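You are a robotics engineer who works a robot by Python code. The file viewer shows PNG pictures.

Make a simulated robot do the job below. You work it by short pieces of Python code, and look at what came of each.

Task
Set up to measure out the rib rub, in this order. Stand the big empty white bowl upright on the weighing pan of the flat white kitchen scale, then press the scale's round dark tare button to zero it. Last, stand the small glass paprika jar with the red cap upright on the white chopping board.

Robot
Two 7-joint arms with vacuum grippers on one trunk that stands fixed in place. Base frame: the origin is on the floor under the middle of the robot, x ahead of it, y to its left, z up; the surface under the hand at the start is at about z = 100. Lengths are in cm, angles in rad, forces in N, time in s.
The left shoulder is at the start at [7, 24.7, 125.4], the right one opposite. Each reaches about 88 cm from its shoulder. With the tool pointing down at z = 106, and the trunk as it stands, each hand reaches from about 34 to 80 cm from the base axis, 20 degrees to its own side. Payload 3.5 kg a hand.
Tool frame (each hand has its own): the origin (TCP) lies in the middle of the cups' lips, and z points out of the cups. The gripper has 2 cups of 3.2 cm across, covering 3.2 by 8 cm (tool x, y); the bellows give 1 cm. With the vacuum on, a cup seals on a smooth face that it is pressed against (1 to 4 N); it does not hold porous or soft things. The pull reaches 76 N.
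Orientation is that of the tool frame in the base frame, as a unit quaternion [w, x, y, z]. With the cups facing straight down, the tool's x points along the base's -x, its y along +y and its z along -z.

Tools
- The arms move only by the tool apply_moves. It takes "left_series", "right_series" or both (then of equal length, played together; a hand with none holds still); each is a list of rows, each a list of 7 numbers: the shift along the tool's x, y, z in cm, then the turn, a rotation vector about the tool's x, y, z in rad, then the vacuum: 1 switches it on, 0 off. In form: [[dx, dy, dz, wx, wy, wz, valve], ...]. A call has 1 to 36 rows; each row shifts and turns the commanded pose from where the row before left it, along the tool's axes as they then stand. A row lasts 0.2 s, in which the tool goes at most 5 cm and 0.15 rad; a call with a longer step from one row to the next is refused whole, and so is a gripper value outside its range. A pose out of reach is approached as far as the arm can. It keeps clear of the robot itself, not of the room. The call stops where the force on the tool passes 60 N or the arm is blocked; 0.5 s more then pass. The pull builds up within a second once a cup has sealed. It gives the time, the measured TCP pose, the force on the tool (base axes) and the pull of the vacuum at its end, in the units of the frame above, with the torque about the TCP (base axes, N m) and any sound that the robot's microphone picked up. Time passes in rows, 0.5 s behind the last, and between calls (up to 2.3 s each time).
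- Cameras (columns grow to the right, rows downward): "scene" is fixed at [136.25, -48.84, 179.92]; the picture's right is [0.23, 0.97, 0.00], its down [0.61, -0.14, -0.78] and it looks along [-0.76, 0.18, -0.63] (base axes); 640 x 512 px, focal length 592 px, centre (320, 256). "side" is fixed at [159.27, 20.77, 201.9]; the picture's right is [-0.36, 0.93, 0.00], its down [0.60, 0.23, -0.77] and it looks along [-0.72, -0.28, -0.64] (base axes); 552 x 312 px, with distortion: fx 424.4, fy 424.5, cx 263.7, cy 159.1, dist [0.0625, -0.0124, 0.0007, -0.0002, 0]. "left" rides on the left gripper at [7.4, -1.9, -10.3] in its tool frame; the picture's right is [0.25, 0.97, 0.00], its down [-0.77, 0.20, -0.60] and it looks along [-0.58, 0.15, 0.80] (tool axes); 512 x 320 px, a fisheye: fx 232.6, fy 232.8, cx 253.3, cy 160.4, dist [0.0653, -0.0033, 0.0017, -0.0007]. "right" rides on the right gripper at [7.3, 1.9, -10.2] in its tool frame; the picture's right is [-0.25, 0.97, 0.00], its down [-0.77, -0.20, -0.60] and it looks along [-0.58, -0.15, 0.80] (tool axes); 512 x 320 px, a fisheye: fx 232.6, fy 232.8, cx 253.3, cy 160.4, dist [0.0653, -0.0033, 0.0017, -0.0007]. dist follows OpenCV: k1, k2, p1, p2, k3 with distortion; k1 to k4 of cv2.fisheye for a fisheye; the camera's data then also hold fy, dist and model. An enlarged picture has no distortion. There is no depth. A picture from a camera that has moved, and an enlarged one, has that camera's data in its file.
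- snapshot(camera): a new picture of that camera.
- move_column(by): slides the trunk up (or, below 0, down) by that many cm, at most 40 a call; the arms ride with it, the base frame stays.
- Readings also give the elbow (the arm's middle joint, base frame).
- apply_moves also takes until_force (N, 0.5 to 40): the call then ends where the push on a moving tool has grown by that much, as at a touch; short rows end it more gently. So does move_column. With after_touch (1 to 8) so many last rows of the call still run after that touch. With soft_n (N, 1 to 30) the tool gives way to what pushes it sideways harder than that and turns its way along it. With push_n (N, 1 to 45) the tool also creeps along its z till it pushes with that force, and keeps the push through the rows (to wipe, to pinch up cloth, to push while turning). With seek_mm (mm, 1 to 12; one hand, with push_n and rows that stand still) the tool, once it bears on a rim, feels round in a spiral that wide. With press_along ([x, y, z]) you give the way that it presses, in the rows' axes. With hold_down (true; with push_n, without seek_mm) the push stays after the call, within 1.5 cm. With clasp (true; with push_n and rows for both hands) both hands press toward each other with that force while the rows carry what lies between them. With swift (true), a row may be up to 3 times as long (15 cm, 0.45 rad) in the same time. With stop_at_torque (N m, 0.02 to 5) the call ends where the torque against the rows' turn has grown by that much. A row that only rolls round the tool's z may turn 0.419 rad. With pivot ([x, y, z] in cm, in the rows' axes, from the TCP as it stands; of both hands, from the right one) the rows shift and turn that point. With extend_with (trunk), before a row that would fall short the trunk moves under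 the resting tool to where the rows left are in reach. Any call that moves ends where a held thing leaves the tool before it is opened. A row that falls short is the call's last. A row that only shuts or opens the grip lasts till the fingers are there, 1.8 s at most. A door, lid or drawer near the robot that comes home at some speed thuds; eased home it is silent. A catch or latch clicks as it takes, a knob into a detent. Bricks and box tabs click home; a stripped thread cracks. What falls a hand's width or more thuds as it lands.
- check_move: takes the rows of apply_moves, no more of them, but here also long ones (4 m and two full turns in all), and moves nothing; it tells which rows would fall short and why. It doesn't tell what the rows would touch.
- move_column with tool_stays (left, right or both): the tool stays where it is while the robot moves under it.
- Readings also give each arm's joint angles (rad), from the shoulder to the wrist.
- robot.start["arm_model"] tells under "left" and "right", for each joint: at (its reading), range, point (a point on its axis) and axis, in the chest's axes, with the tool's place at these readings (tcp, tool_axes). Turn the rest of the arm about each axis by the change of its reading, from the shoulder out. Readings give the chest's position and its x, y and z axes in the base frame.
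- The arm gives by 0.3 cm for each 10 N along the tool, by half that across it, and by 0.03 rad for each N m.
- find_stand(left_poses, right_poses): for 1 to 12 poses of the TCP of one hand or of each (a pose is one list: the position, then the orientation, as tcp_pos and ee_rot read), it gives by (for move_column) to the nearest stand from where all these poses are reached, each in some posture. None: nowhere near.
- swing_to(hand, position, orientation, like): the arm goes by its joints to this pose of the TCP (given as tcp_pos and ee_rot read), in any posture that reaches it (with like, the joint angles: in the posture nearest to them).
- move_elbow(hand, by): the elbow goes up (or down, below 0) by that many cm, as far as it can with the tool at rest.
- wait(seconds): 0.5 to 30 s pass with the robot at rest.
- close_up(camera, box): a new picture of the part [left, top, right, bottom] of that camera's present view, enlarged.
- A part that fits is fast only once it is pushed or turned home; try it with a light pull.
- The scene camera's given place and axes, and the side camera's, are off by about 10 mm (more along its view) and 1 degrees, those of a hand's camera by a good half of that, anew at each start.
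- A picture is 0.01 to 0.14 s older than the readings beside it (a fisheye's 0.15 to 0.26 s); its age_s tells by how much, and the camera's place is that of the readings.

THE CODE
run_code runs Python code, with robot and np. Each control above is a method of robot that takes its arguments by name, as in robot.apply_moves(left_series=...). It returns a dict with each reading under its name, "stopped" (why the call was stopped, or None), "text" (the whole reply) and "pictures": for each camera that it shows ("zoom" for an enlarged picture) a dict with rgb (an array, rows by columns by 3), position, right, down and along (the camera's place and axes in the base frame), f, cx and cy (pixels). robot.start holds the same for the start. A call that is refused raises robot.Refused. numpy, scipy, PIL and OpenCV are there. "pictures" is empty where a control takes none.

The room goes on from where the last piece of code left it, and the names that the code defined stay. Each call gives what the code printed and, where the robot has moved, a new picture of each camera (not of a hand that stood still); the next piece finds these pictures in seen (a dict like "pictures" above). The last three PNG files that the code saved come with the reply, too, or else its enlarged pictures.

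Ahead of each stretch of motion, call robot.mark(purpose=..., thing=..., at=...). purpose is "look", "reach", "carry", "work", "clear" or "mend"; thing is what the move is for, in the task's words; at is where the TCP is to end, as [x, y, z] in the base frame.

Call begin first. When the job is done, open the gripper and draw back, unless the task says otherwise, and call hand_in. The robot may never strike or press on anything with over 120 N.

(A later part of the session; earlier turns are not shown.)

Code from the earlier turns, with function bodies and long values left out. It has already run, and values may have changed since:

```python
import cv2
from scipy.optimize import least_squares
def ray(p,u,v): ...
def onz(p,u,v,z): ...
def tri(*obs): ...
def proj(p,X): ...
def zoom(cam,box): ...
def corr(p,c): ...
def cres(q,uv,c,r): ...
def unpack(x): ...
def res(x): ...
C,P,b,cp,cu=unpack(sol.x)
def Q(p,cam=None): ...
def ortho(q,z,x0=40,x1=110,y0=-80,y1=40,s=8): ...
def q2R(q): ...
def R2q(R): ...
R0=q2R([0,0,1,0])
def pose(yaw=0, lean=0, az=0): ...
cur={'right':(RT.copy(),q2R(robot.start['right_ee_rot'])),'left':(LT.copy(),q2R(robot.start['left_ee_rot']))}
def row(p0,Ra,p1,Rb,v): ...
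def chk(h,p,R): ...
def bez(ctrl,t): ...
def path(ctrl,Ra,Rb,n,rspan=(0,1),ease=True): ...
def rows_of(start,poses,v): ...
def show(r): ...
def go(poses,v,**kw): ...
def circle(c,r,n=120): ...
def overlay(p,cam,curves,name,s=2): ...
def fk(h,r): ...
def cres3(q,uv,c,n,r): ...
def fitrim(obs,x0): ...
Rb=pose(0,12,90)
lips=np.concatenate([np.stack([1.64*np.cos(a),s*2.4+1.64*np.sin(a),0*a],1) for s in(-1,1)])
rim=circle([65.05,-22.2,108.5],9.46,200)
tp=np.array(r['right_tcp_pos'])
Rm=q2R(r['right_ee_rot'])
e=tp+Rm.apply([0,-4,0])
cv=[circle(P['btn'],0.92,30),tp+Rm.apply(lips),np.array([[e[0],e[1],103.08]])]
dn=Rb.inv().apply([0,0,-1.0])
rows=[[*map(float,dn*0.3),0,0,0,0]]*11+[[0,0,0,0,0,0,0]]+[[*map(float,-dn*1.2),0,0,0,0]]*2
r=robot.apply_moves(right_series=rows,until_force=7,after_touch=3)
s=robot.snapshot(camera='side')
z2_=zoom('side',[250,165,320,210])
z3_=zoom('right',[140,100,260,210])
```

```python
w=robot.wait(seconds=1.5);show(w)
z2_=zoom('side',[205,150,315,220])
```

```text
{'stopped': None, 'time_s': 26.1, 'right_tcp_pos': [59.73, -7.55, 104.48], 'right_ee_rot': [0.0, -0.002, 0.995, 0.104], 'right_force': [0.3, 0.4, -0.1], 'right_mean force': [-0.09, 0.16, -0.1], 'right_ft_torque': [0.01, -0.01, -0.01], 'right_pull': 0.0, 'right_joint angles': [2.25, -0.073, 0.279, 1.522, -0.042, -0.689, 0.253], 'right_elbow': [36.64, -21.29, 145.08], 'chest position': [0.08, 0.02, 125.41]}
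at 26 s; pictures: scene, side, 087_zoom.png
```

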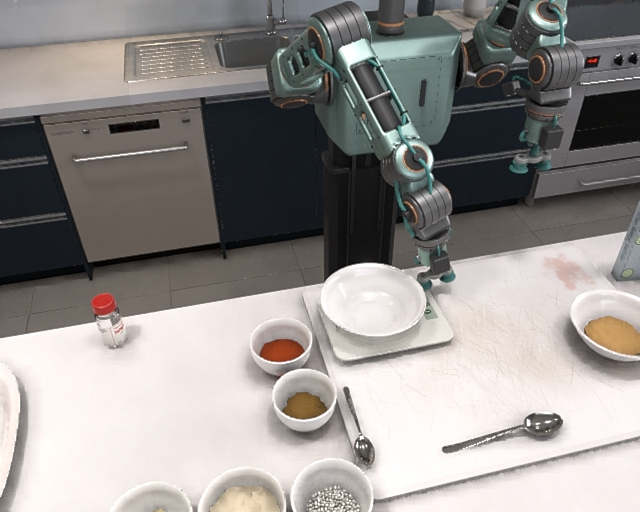

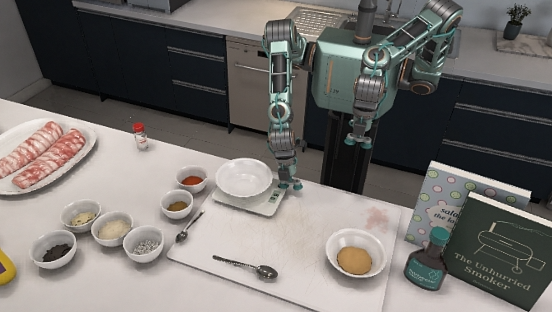

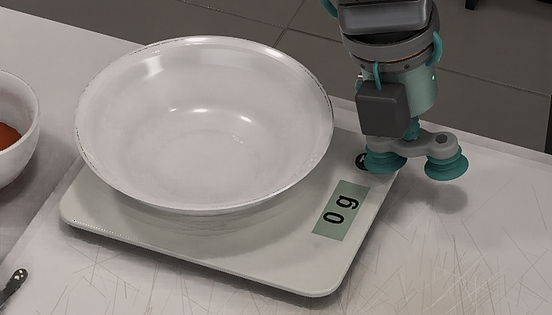

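```python
cur['right']=(np.array([59.62,-7.6,104.55]),Rb)
p0=cur['right'][0];Tj=cp[:3]+[0,2.4,0];prej=Tj+[0,0,3.0]
pp=path([p0,p0+[0,1,12],p0+[0,1,15],p0+[-1,-20,15],prej+[0,8,9],prej+[0,0,7],prej],Rb,R0,24,(0.1,0.6))
for p,R in pp:
    L=p+R.apply(lips);print(p,round(np.linalg.norm(L[:,None]-rim[None],axis=2).min(),1))
rows=rows_of(cur['right'],pp,0);print(np.linalg.norm(np.array(rows)[:,:3],axis=1).max())
t=robot.check_move(right_series=rows+[[0,0,4,0,0,0,0]])['text'];print(t)
if 'every row' in t:
    robot.mark(purpose='reach',thing='paprika jar',at=[float(v) for v in Tj])
    r=go(pp,0)
    K_sc=zoom('scene',[55,245,165,333]);K_sd=zoom('side',[95,100,187,152]);K_r=zoom('right',[150,70,290,200])
```

```text
[ 59.62  -7.5  105.82] 4.2
[ 59.62  -7.39 107.54] 3.1
[ 59.61  -7.41 109.66] 2.5
[ 59.57  -7.89 112.09] 3.5
[ 59.48  -9.42 114.42] 5.2
[ 59.33 -11.98 116.12] 7.0
[ 59.14 -15.1  117.26] 8.4
[ 58.93 -18.54 118.07] 9.3
[ 58.71 -22.18 118.66] 9.8
[ 58.47 -25.96 119.12] 10.3
[ 58.23 -29.83 119.46] 10.9
[ 57.98 -33.76 119.72] 11.4
[ 57.73 -37.68 119.89] 12.1
[ 57.49 -41.57 119.99] 13.7
[ 57.25 -45.38 120.01] 16.0
[ 57.02 -49.07 119.94] 18.6
[ 56.81 -52.59 119.77] 21.3
[ 56.61 -55.91 119.48] 24.0
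[ 56.44 -58.96 119.02] 26.5
[ 56.3  -61.68 118.35] 28.7
[ 56.19 -63.95 117.36] 30.6
[ 56.13 -65.55 115.98] 31.7
[ 56.11 -66.26 114.43] 32.1
[ 56.11 -66.39 113.16] 32.0
3.9380312640806503
every row is in reach
{'stopped': None, 'time_s': 31.4, 'right_tcp_pos': [56.13, -66.3, 112.97], 'right_ee_rot': [-0.001, -0.003, 1.0, 0.002], 'right_force': [0.5, 0.3, 0.3], 'right_ft_torque': [0.0, 0.01, 0.02], 'right_pull': 0.1, 'right_joint angles': [2.231, 0.583, -0.476, 0.901, -0.183, -1.206, -0.565], 'right_elbow': [31.41, -45.68, 140.88], "right joints allow a turn about the tool's z of": [4.712, -3.316], 'chest position': [0.09, -0.01, 125.41]}
at 31 s; pictures: scene, right, side, 091_zoom.png, 092_zoom.png, 093_zoom.png
```

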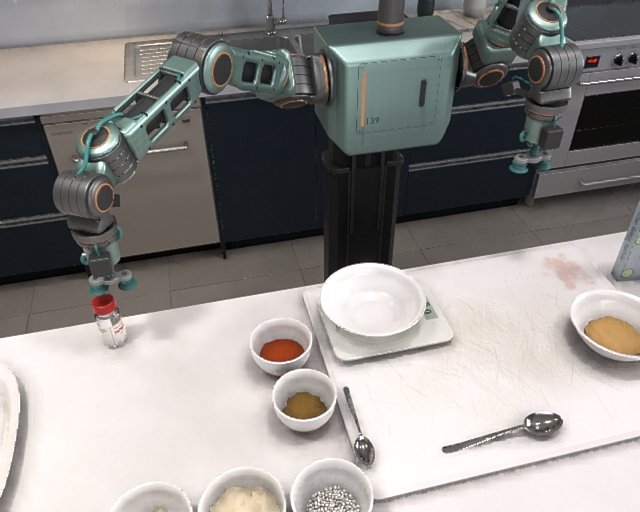

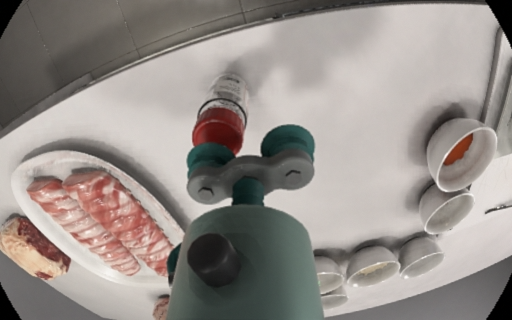

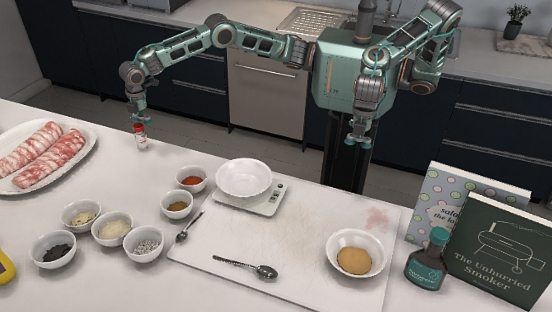

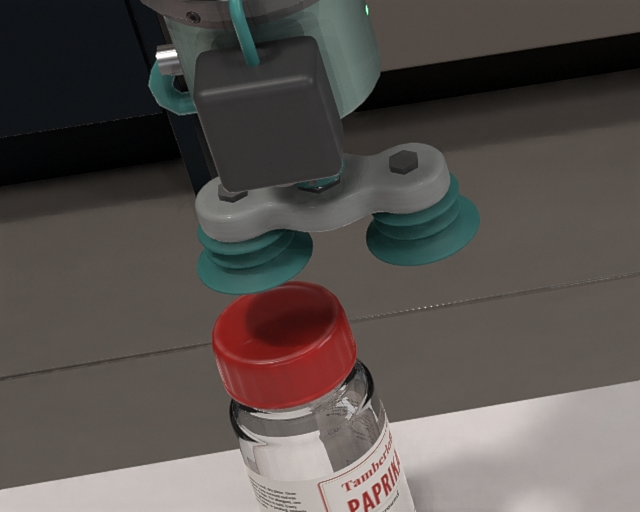

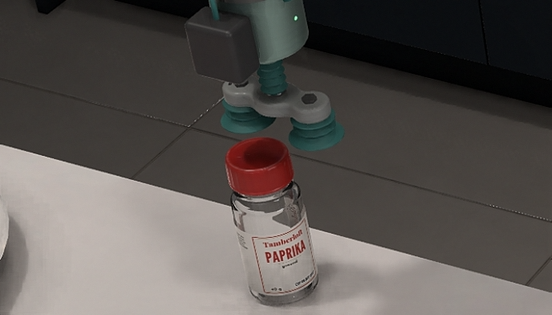

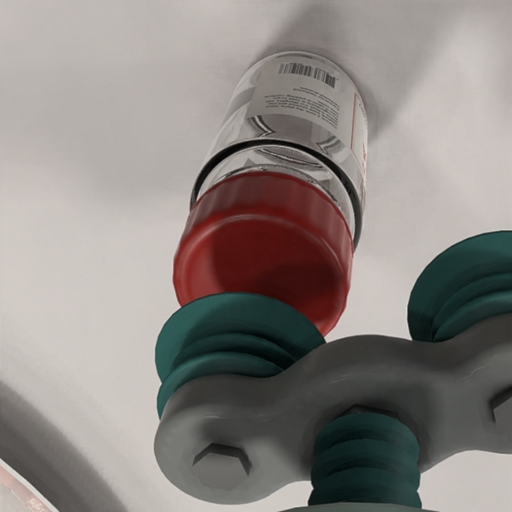

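```python
tp=np.array(r['right_tcp_pos']);Rm=q2R(r['right_ee_rot'])
def masks(im):
    f=im.astype(float);R_,G_,B_=f[...,0],f[...,1],f[...,2]
    red=(R_>1.7*G_)&(R_>1.7*B_)&(R_>30)
    teal=(G_>1.35*R_)&(G_>B_*0.97)&(G_>18)
    n,l,st,_=cv2.connectedComponentsWithStats(cv2.morphologyEx(red.astype(np.uint8),cv2.MORPH_OPEN,np.ones((3,3))))
    return (l==1+np.argmax(st[1:,4])).astype(np.uint8),teal.astype(np.uint8)
def hulld(q,pts3,uv):
    h=cv2.convexHull(proj(q,pts3).astype(np.float32))[:,0].astype(float)
    e=np.roll(h,-1,0)-h;n=np.stack([e[:,1],-e[:,0]],1);n/=np.linalg.norm(n,axis=1)[:,None]
    if ((h.mean(0)-h)*n).sum(1).mean()>0:n=-n
    return ((uv[:,None]-h[None])*n[None]).sum(2).max(1)
obs=[]
for p,cam in((K_sc,'scene'),(K_sd,'side'),(K_r,'right')):
    red,teal=masks(p['rgb']);cn=max(cv2.findContours(red,cv2.RETR_EXTERNAL,cv2.CHAIN_APPROX_NONE)[0],key=len)[:,0]
    td=cv2.dilate(teal,np.ones((11,11)));cn=cn[td[cn[:,1],cn[:,0]]==0][::4]+0.5
    obs.append((Q(p,cam),cn))
def capf(x): 
    pts3=np.concatenate([circle([x[0],x[1],x[2]],x[3]-.12,60),circle([x[0],x[1],x[2]-.12],x[3],60),circle([x[0],x[1],x[2]-x[4]],x[3],60)])
    return np.concatenate([hulld(q,pts3,cn)+.5 for q,cn in obs])
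s=least_squares(capf,[*cp[:3],1.8,1.7],loss='soft_l1',diff_step=1e-4);print('cap',s.x,np.sqrt((s.fun**2).mean()));capx=s.x
cupo=[(Q(K_sc,'scene'),[(197,268),(207,287),(235,294),(275,287),(303,268),(312,246)]),(Q(K_sd,'side'),[(220,121),(228,131),(245,134),(262,130),(274,120)]),(Q(K_r,'right'),[(155,355),(170,317),(200,297),(240,292),(290,308),(324,338)])]
s=least_squares(lambda x:np.concatenate([cres(q,uv,x[:3],1.62) for q,uv in cupo]),tp+[0,-2.4,0]);print('cup',s.x,s.fun,'nominal',tp+Rm.apply([0,-2.4,0]));cupx=s.x
cv=[circle(capx[:3],capx[3]-.1,50),circle(cupx,1.62,50),circle([*cupx[:2],capx[2]],1.6,30)]
overlay(K_r,'right',cv,'a.png',2);overlay(K_sc,'scene',cv,'b.png',2)
```

```text
cap [ 56.16 -68.78 110.26   1.85   1.9 ] 5.046347202137164
cup [ 56.17 -68.79 112.84] [-0.33  0.07 -0.95 -0.04  0.61  0.9  -0.2   0.48  1.21  1.24  0.76  1.27
  0.27  0.42 -0.37 -1.66  1.01] nominal [ 56.14 -68.7  112.96]
at 31 s; pictures: a.png, b.png
```

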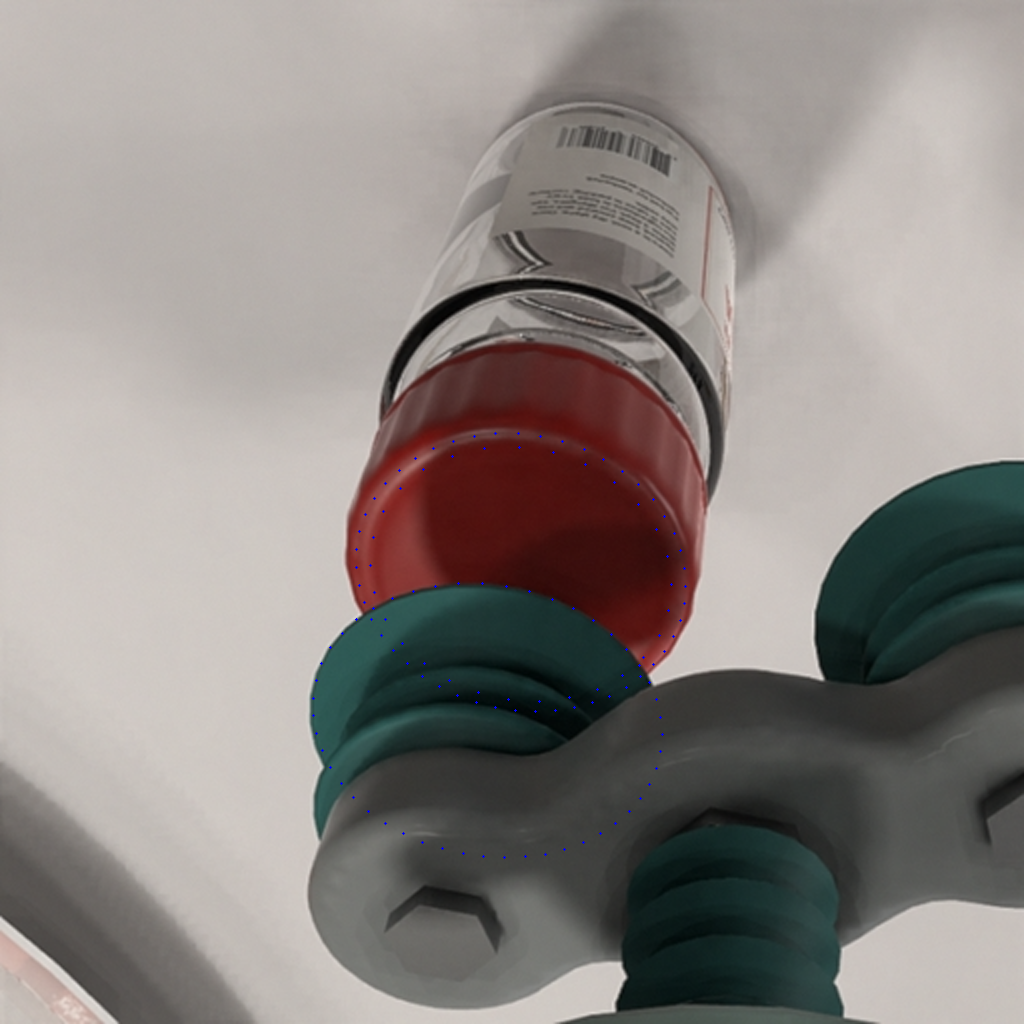

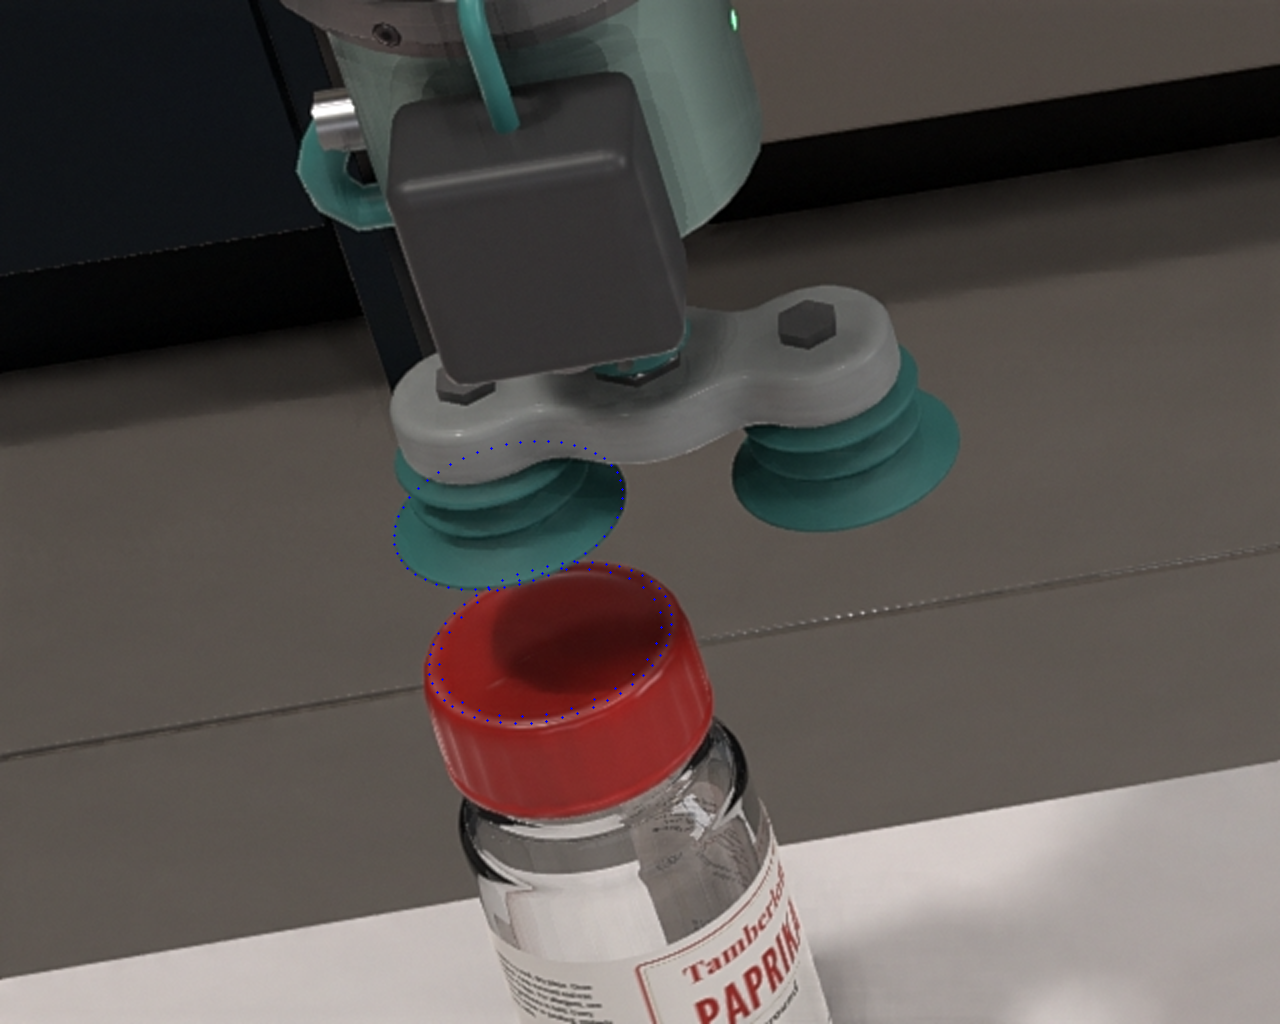

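```python
p0=cur['right'][0].copy()
dz=[0.7,1.4,2.0,2.45,2.75,3.0,3.2,3.3,3.3,3.3]
r=go([(p0+[0,0,-d],R0) for d in dz],[0,0,0]+[1]*7)
print(r['text'].split('\n')[-1])
K_sc=zoom('scene',[55,262,175,358])
```

```text
{'stopped': None, 'time_s': 33.5, 'right_tcp_pos': [56.09, -66.31, 110.31], 'right_ee_rot': [0.001, -0.002, 1.0, -0.014], 'right_force': [-1.7, 0.5, 11.2], 'right_mean force': [-0.87, -0.07, 10.79], 'right_ft_torque': [-0.97, 0.03, -0.02], 'right_pull': 37.9, 'right_joint angles': [2.19, 0.572, -0.48, 0.939, -0.18, -1.121, -0.564], 'right_elbow': [32.04, -45.15, 140.22], "right joints allow a turn about the tool's z of": [4.712, -3.316], 'chest position': [-0.04, 0.21, 125.33]}
chest axes: [[1.0, 0.0, 0.001], [0.0, 1.0, -0.0013], [-0.001, 0.0013, 1.0]]
at 33 s; pictures: scene, right, side, 096_zoom.png
```

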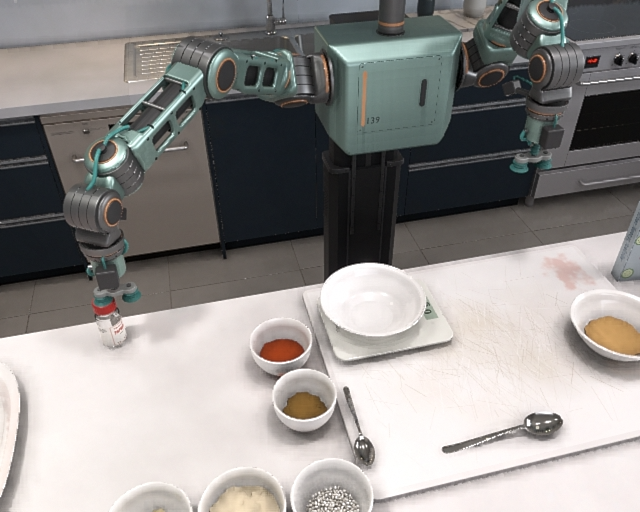

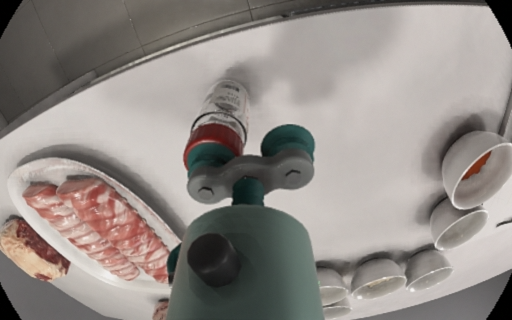

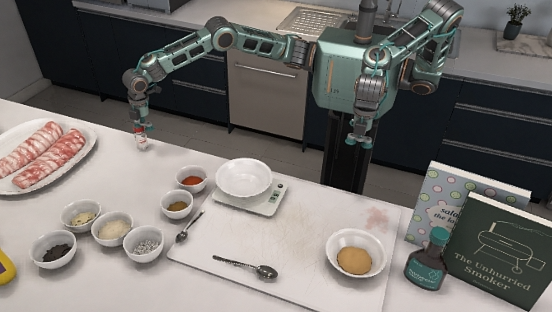

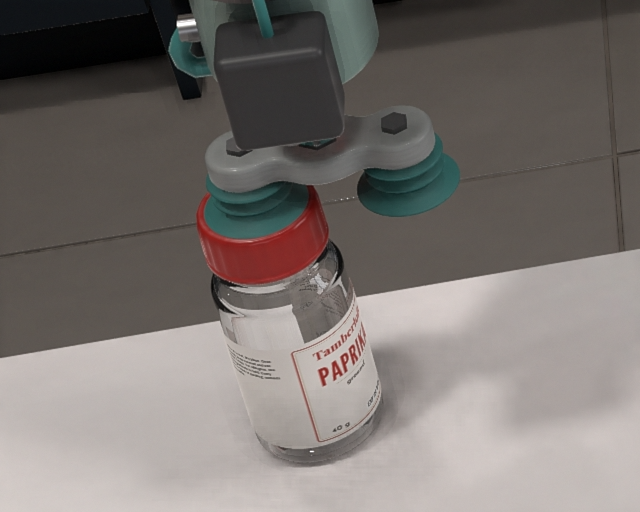

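```python
p0=cur['right'][0].copy();Tp=np.array([66.0,-0.1,111.3]);prep=Tp+[0,0,1.8]
pp=path([p0,p0+[0,0,14],p0+[0,4,16],[59,-33,125],prep+[-1,-4,16],prep+[0,0,15],prep+[0,0,10],prep],R0,R0,32)
for p,R in pp:
    Lb=circle(p+[0,-2.4,-10.4],2.05,24);print(p,round(np.linalg.norm(Lb[:,None]-rim[None],axis=2).min(),1))
rows=rows_of(cur['right'],pp,1);print(np.linalg.norm(np.array(rows)[:,:3],axis=1).max())
t=robot.check_move(right_series=rows+[[0,0,3,0,0,0,1]])['text'];print(t)
if 'every row' in t:
    robot.mark(purpose='carry',thing='paprika jar',at=[float(v) for v in Tp])
    r=go(pp,1)
    K_sc=zoom('scene',[420,225,560,337]);K_sd=zoom('side',[250,155,365,220]);K_r=zoom('right',[150,50,290,190])
```

```text
[ 56.11 -66.38 110.95] 36.8
[ 56.11 -66.31 112.33] 36.5
[ 56.12 -66.13 114.  ] 36.0
[ 56.14 -65.67 115.87] 35.3
[ 56.22 -64.72 117.83] 34.3
[ 56.36 -63.13 119.6 ] 32.7
[ 56.57 -60.97 121.03] 30.6
[ 56.84 -58.43 122.13] 28.2
[ 57.16 -55.63 122.98] 25.5
[ 57.52 -52.64 123.66] 22.7
[ 57.92 -49.51 124.22] 19.8
[ 58.35 -46.26 124.69] 16.8
[ 58.8  -42.93 125.09] 13.9
[ 59.28 -39.53 125.43] 11.2
[ 59.79 -36.08 125.72] 8.8
[ 60.31 -32.62 125.97] 7.4
[ 60.84 -29.16 126.18] 7.3
[ 61.38 -25.71 126.35] 7.5
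[ 61.94 -22.31 126.46] 8.3
[ 62.49 -18.97 126.52] 9.0
[ 63.05 -15.71 126.5 ] 8.1
[ 63.61 -12.55 126.38] 7.5
[ 64.15  -9.52 126.12] 7.2
[ 64.68  -6.67 125.64] 6.9
[ 65.18  -4.07 124.79] 7.3
[ 65.6   -1.97 123.33] 7.7
[ 65.85  -0.77 121.3 ] 7.9
[ 65.95  -0.3  119.18] 8.0
[ 65.99  -0.15 117.25] 8.3
[ 66.    -0.11 115.58] 8.9
[ 66.    -0.1  114.19] 9.5
[ 66.   -0.1 113.1] 10.1
3.5109317721228597
every row is in reach
{'stopped': None, 'time_s': 40.2, 'right_tcp_pos': [65.95, 0.05, 113.01], 'right_ee_rot': [0.0, 0.0, 1.0, -0.003], 'right_force': [0.9, 0.4, 0.7], 'right_ft_torque': [-0.85, -0.03, -0.01], 'right_pull': 37.3, 'right_joint angles': [2.169, -0.328, 0.269, 0.948, 0.134, -1.187, 0.295], 'right_elbow': [36.76, -12.32, 141.83], "right joints allow a turn about the tool's z of": [2.443, -0.698], 'chest position': [0.12, -0.06, 125.41]}
at 40 s; pictures: scene, right, side, 100_zoom.png, 101_zoom.png, 102_zoom.png
```

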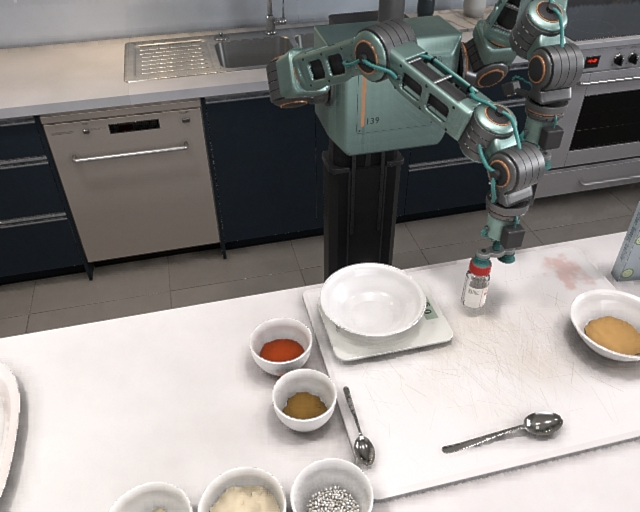

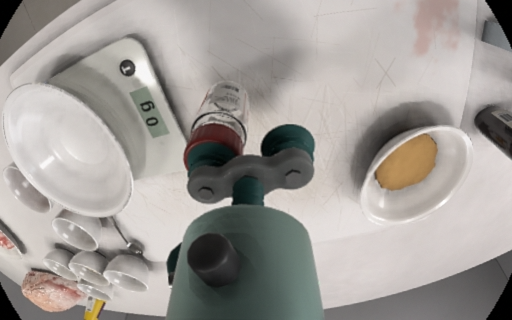

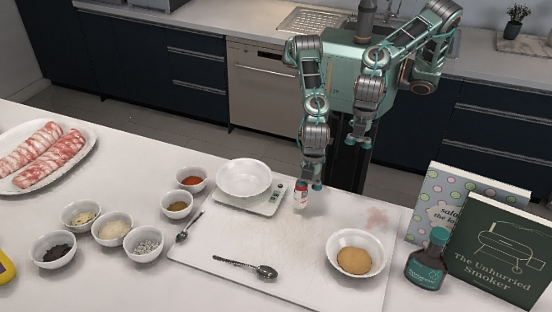

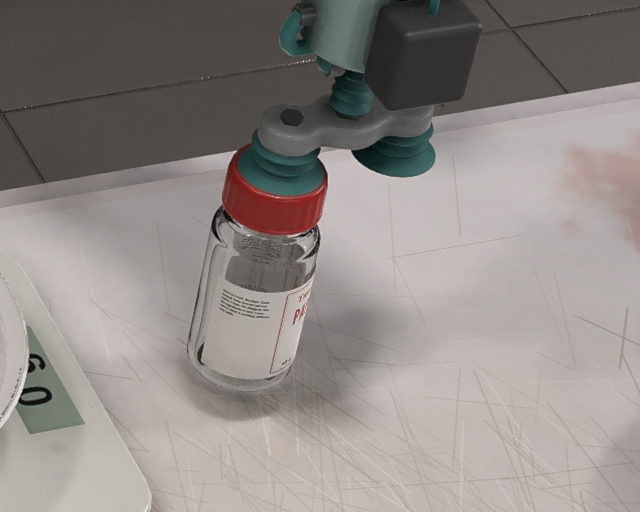

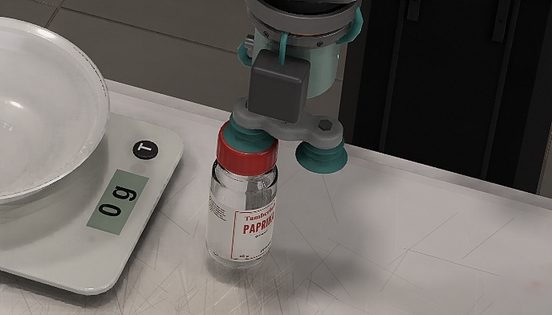

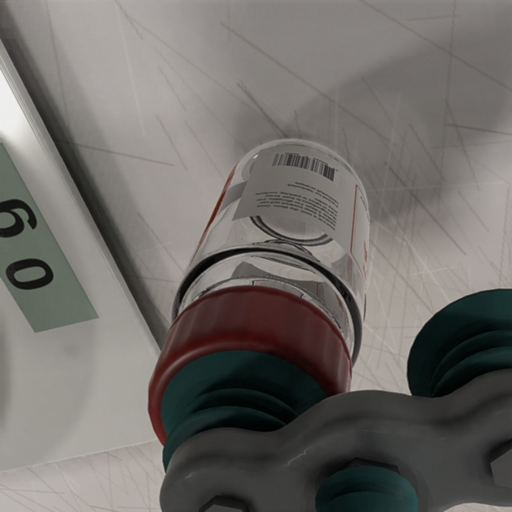

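```python
tp=np.array(r['right_tcp_pos']);Rm=q2R(r['right_ee_rot']);c=tp+Rm.apply([0,-2.4,0])
cv=[circle(c-[0,0,.1],1.8,40),circle(c-[0,0,10.35],2.03,50),circle(c-[0,0,5],2.15,50)]
overlay(K_r,'right',cv,'a.png',1);overlay(K_sc,'scene',cv,'b.png',1);overlay(K_sd,'side',cv,'c.png',2)
o=[(Q(K_sc,'scene'),[(192,362),(210,382),(240,392),(270,388),(288,373)]),(Q(K_sd,'side'),[(209,255),(220,265),(238,268),(258,263),(268,252)]),(Q(K_r,'right'),[(240,162),(262,144),(295,138),(335,152),(362,182)])]
s=least_squares(lambda x:np.concatenate([cres(q,uv,x[:3],2.05) for q,uv in o]),c-[0,0,10.3]);print(c,s.x,s.fun)
```

```text
[ 65.95  -2.35 113.02] [ 65.82  -2.34 102.8 ] [-0.78  0.34  0.38 -0.32  0.45  2.21  1.32 -1.46 -2.74 -1.77 -0.18  0.34
  0.    0.    2.07]
at 40 s; pictures: a.png, b.png, c.png
```

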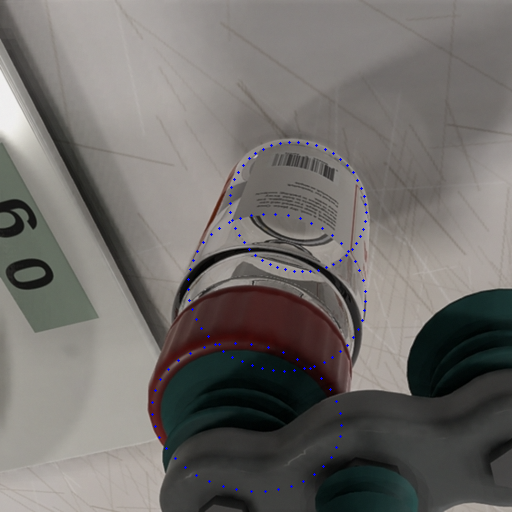

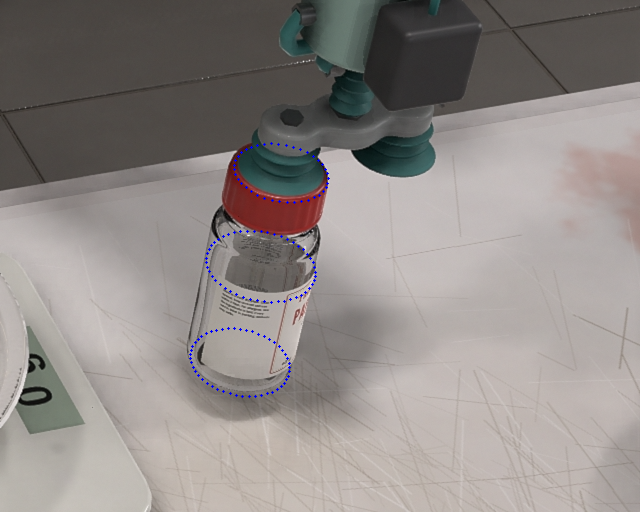

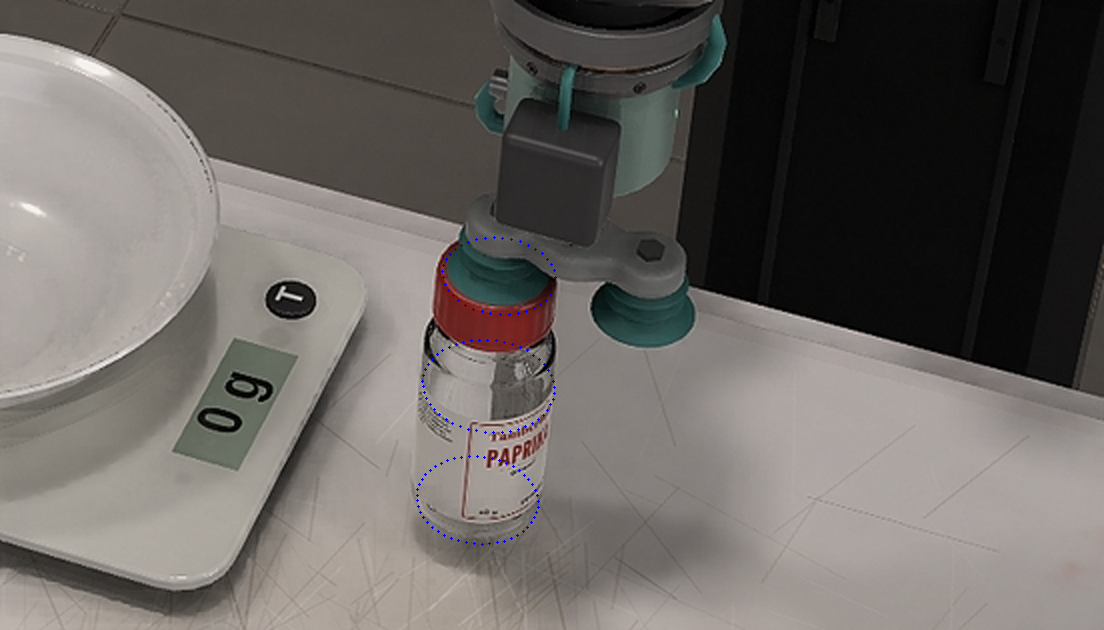

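```python
r=robot.apply_moves(right_series=[[0,0,0.4,0,0,0,1]]*3+[[0,0,0.2,0,0,0,1]]*8,until_force=3.5);print(r['text'])
K_sc=zoom('scene',[420,230,560,342])
```

```text
time_s: 42.2
left_tcp_pos: [54.81, 10.77, 124.38]
left_ee_rot: [0.0, -0.001, 1.0, -0.001]
left_force: [-0.2, 0.7, 0.8]
left_ft_torque: [0.05, -0.01, -0.01]
left_pull: 0.1
left_joint angles: [2.613, 0.021, 0.553, 1.553, 0.604, -1.056, -0.058]
left_elbow: [27.85, 23.87, 154.63]
right_tcp_pos: [66.07, -0.04, 111.66]
right_ee_rot: [-0.001, 0.0, 1.0, 0.002]
right_force: [0.0, -0.5, 1.2]
right_ft_torque: [-0.87, 0.0, -0.02]
right_pull: 37.9
right_joint angles: [2.149, -0.323, 0.272, 0.96, 0.133, -1.152, 0.295]
right_elbow: [36.86, -12.29, 141.21]
right joints allow a turn about the tool's z of: [2.793, -0.698]
trunk travel left (down, up): [-74.9, 9.1]
chest position: [0.08, -0.06, 125.41]
chest axes: [[1.0, 0.0, 0.0], [0.0, 1.0, -0.0001], [0.0, 0.0001, 1.0]]
stopped in row 8 (right hand): the force on the tool changed by as much as was asked; the commanded pose now lies on the row's line, as far along as the tool got
at 42 s; pictures: scene, right, side, 105_zoom.png
```

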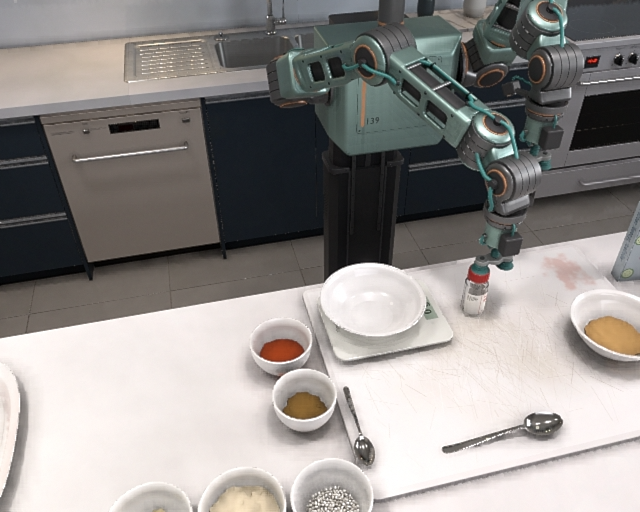

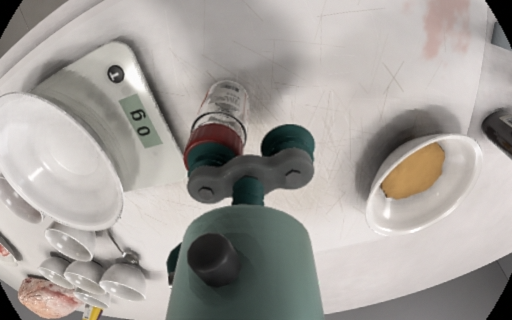

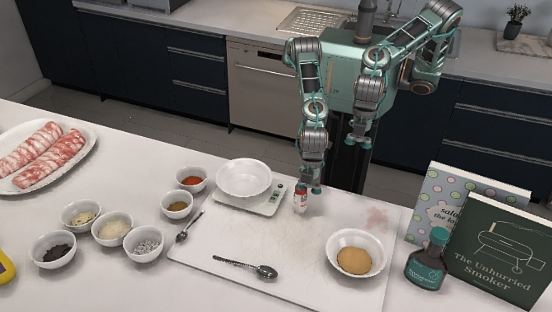

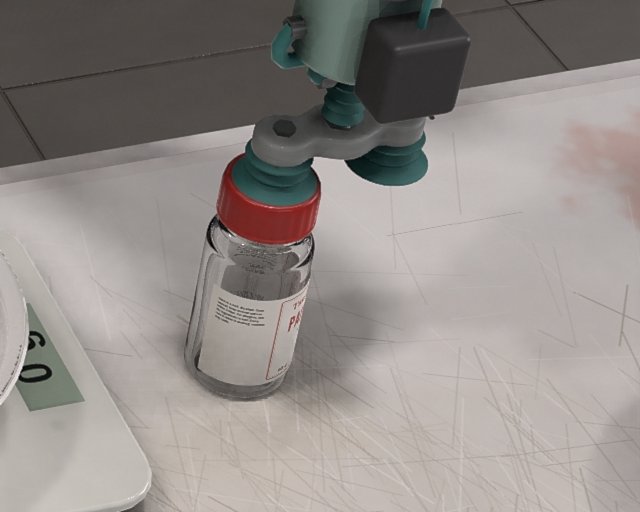

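```python
p0=np.array(r['right_tcp_pos']);cur['right']=(p0,R0)
end=np.array([60.0,-9.0,127.0])
robot.mark(purpose='clear',thing='paprika jar',at=[float(v) for v in end])
r=go([(p0-[0,0,0.1],R0)]*3,0)
assert r['right_pull']<2
p0=cur['right'][0]
r=go(path([p0,p0+[0,0,9],p0+[0,0,13],end],R0,R0,10),0);print(r['text'].split('\n')[-1])
F1=zoom('scene',[300,235,520,385]);F2=zoom('side',[205,148,325,218])
```

```text
{'stopped': None, 'time_s': 43.0, 'right_tcp_pos': [66.04, -0.13, 111.43], 'right_ee_rot': [-0.001, 0.0, 1.0, 0.002], 'right_force': [-0.4, -0.1, 0.1], 'right_mean force': [-0.14, 0.18, 0.11], 'right_ft_torque': [0.0, -0.02, -0.01], 'right_pull': 0.0, 'right_joint angles': [2.147, -0.325, 0.271, 0.96, 0.133, -1.15, 0.295], 'right_elbow': [36.8, -12.64, 141.1], "right joints allow a turn about the tool's z of": [2.793, -0.698], 'chest position': [0.1, -0.09, 125.41]}
{'stopped': None, 'time_s': 45.4, 'right_tcp_pos': [59.79, -8.91, 126.78], 'right_ee_rot': [-0.001, 0.0, 1.0, 0.003], 'right_force': [-0.5, 0.1, 0.4], 'right_ft_torque': [0.0, 0.0, 0.01], 'right_pull': 0.0, 'right_joint angles': [2.567, -0.143, 0.283, 1.299, 0.098, -1.251, 0.222], 'right_elbow': [28.51, -18.75, 153.59], "right joints allow a turn about the tool's z of": [3.665, -2.793], 'chest position': [0.1, -0.07, 125.41]}
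chest axes: [[1.0, 0.0, -0.0002], [0.0, 1.0, 0.0], [0.0002, 0.0, 1.0]]
at 45 s; pictures: scene, right, side, 109_zoom.png, 110_zoom.png
```

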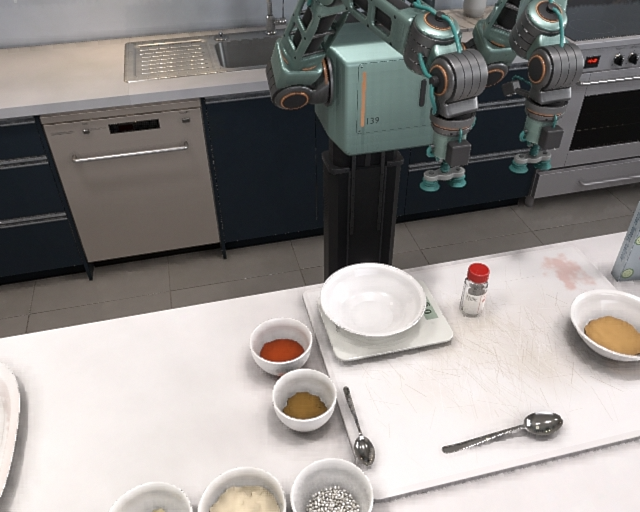

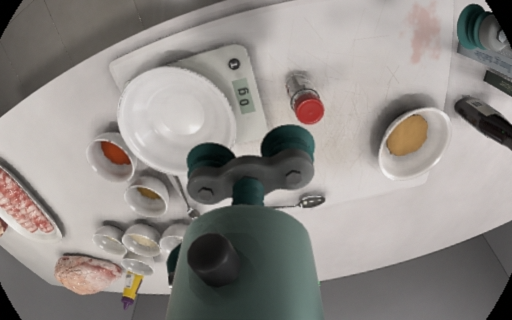

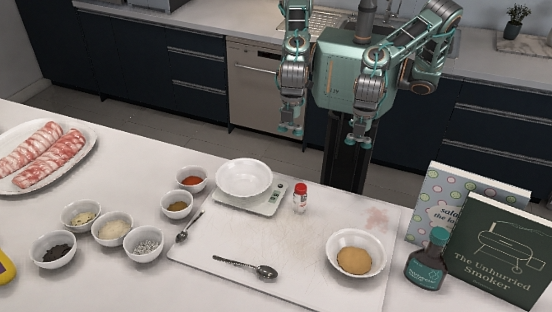

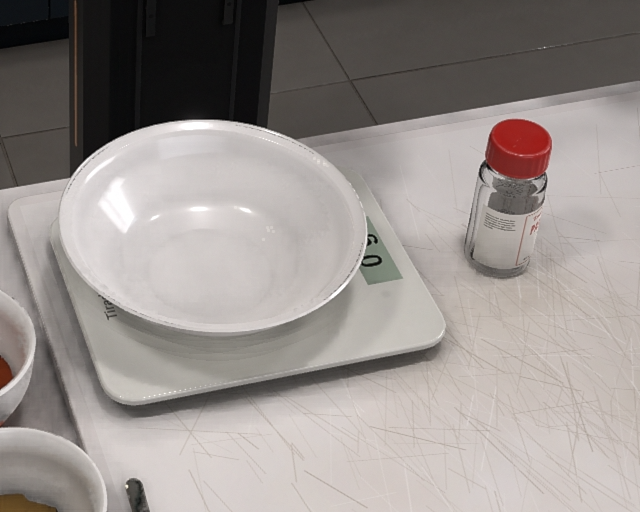

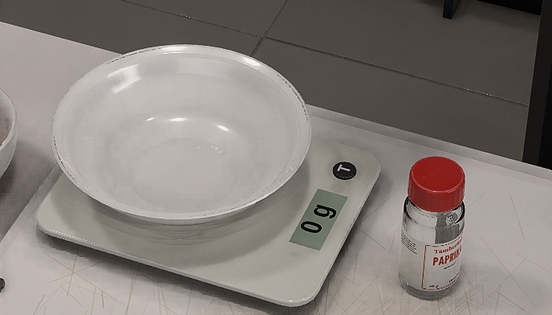

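Request:
hand_in()

```text
Handed in.
```

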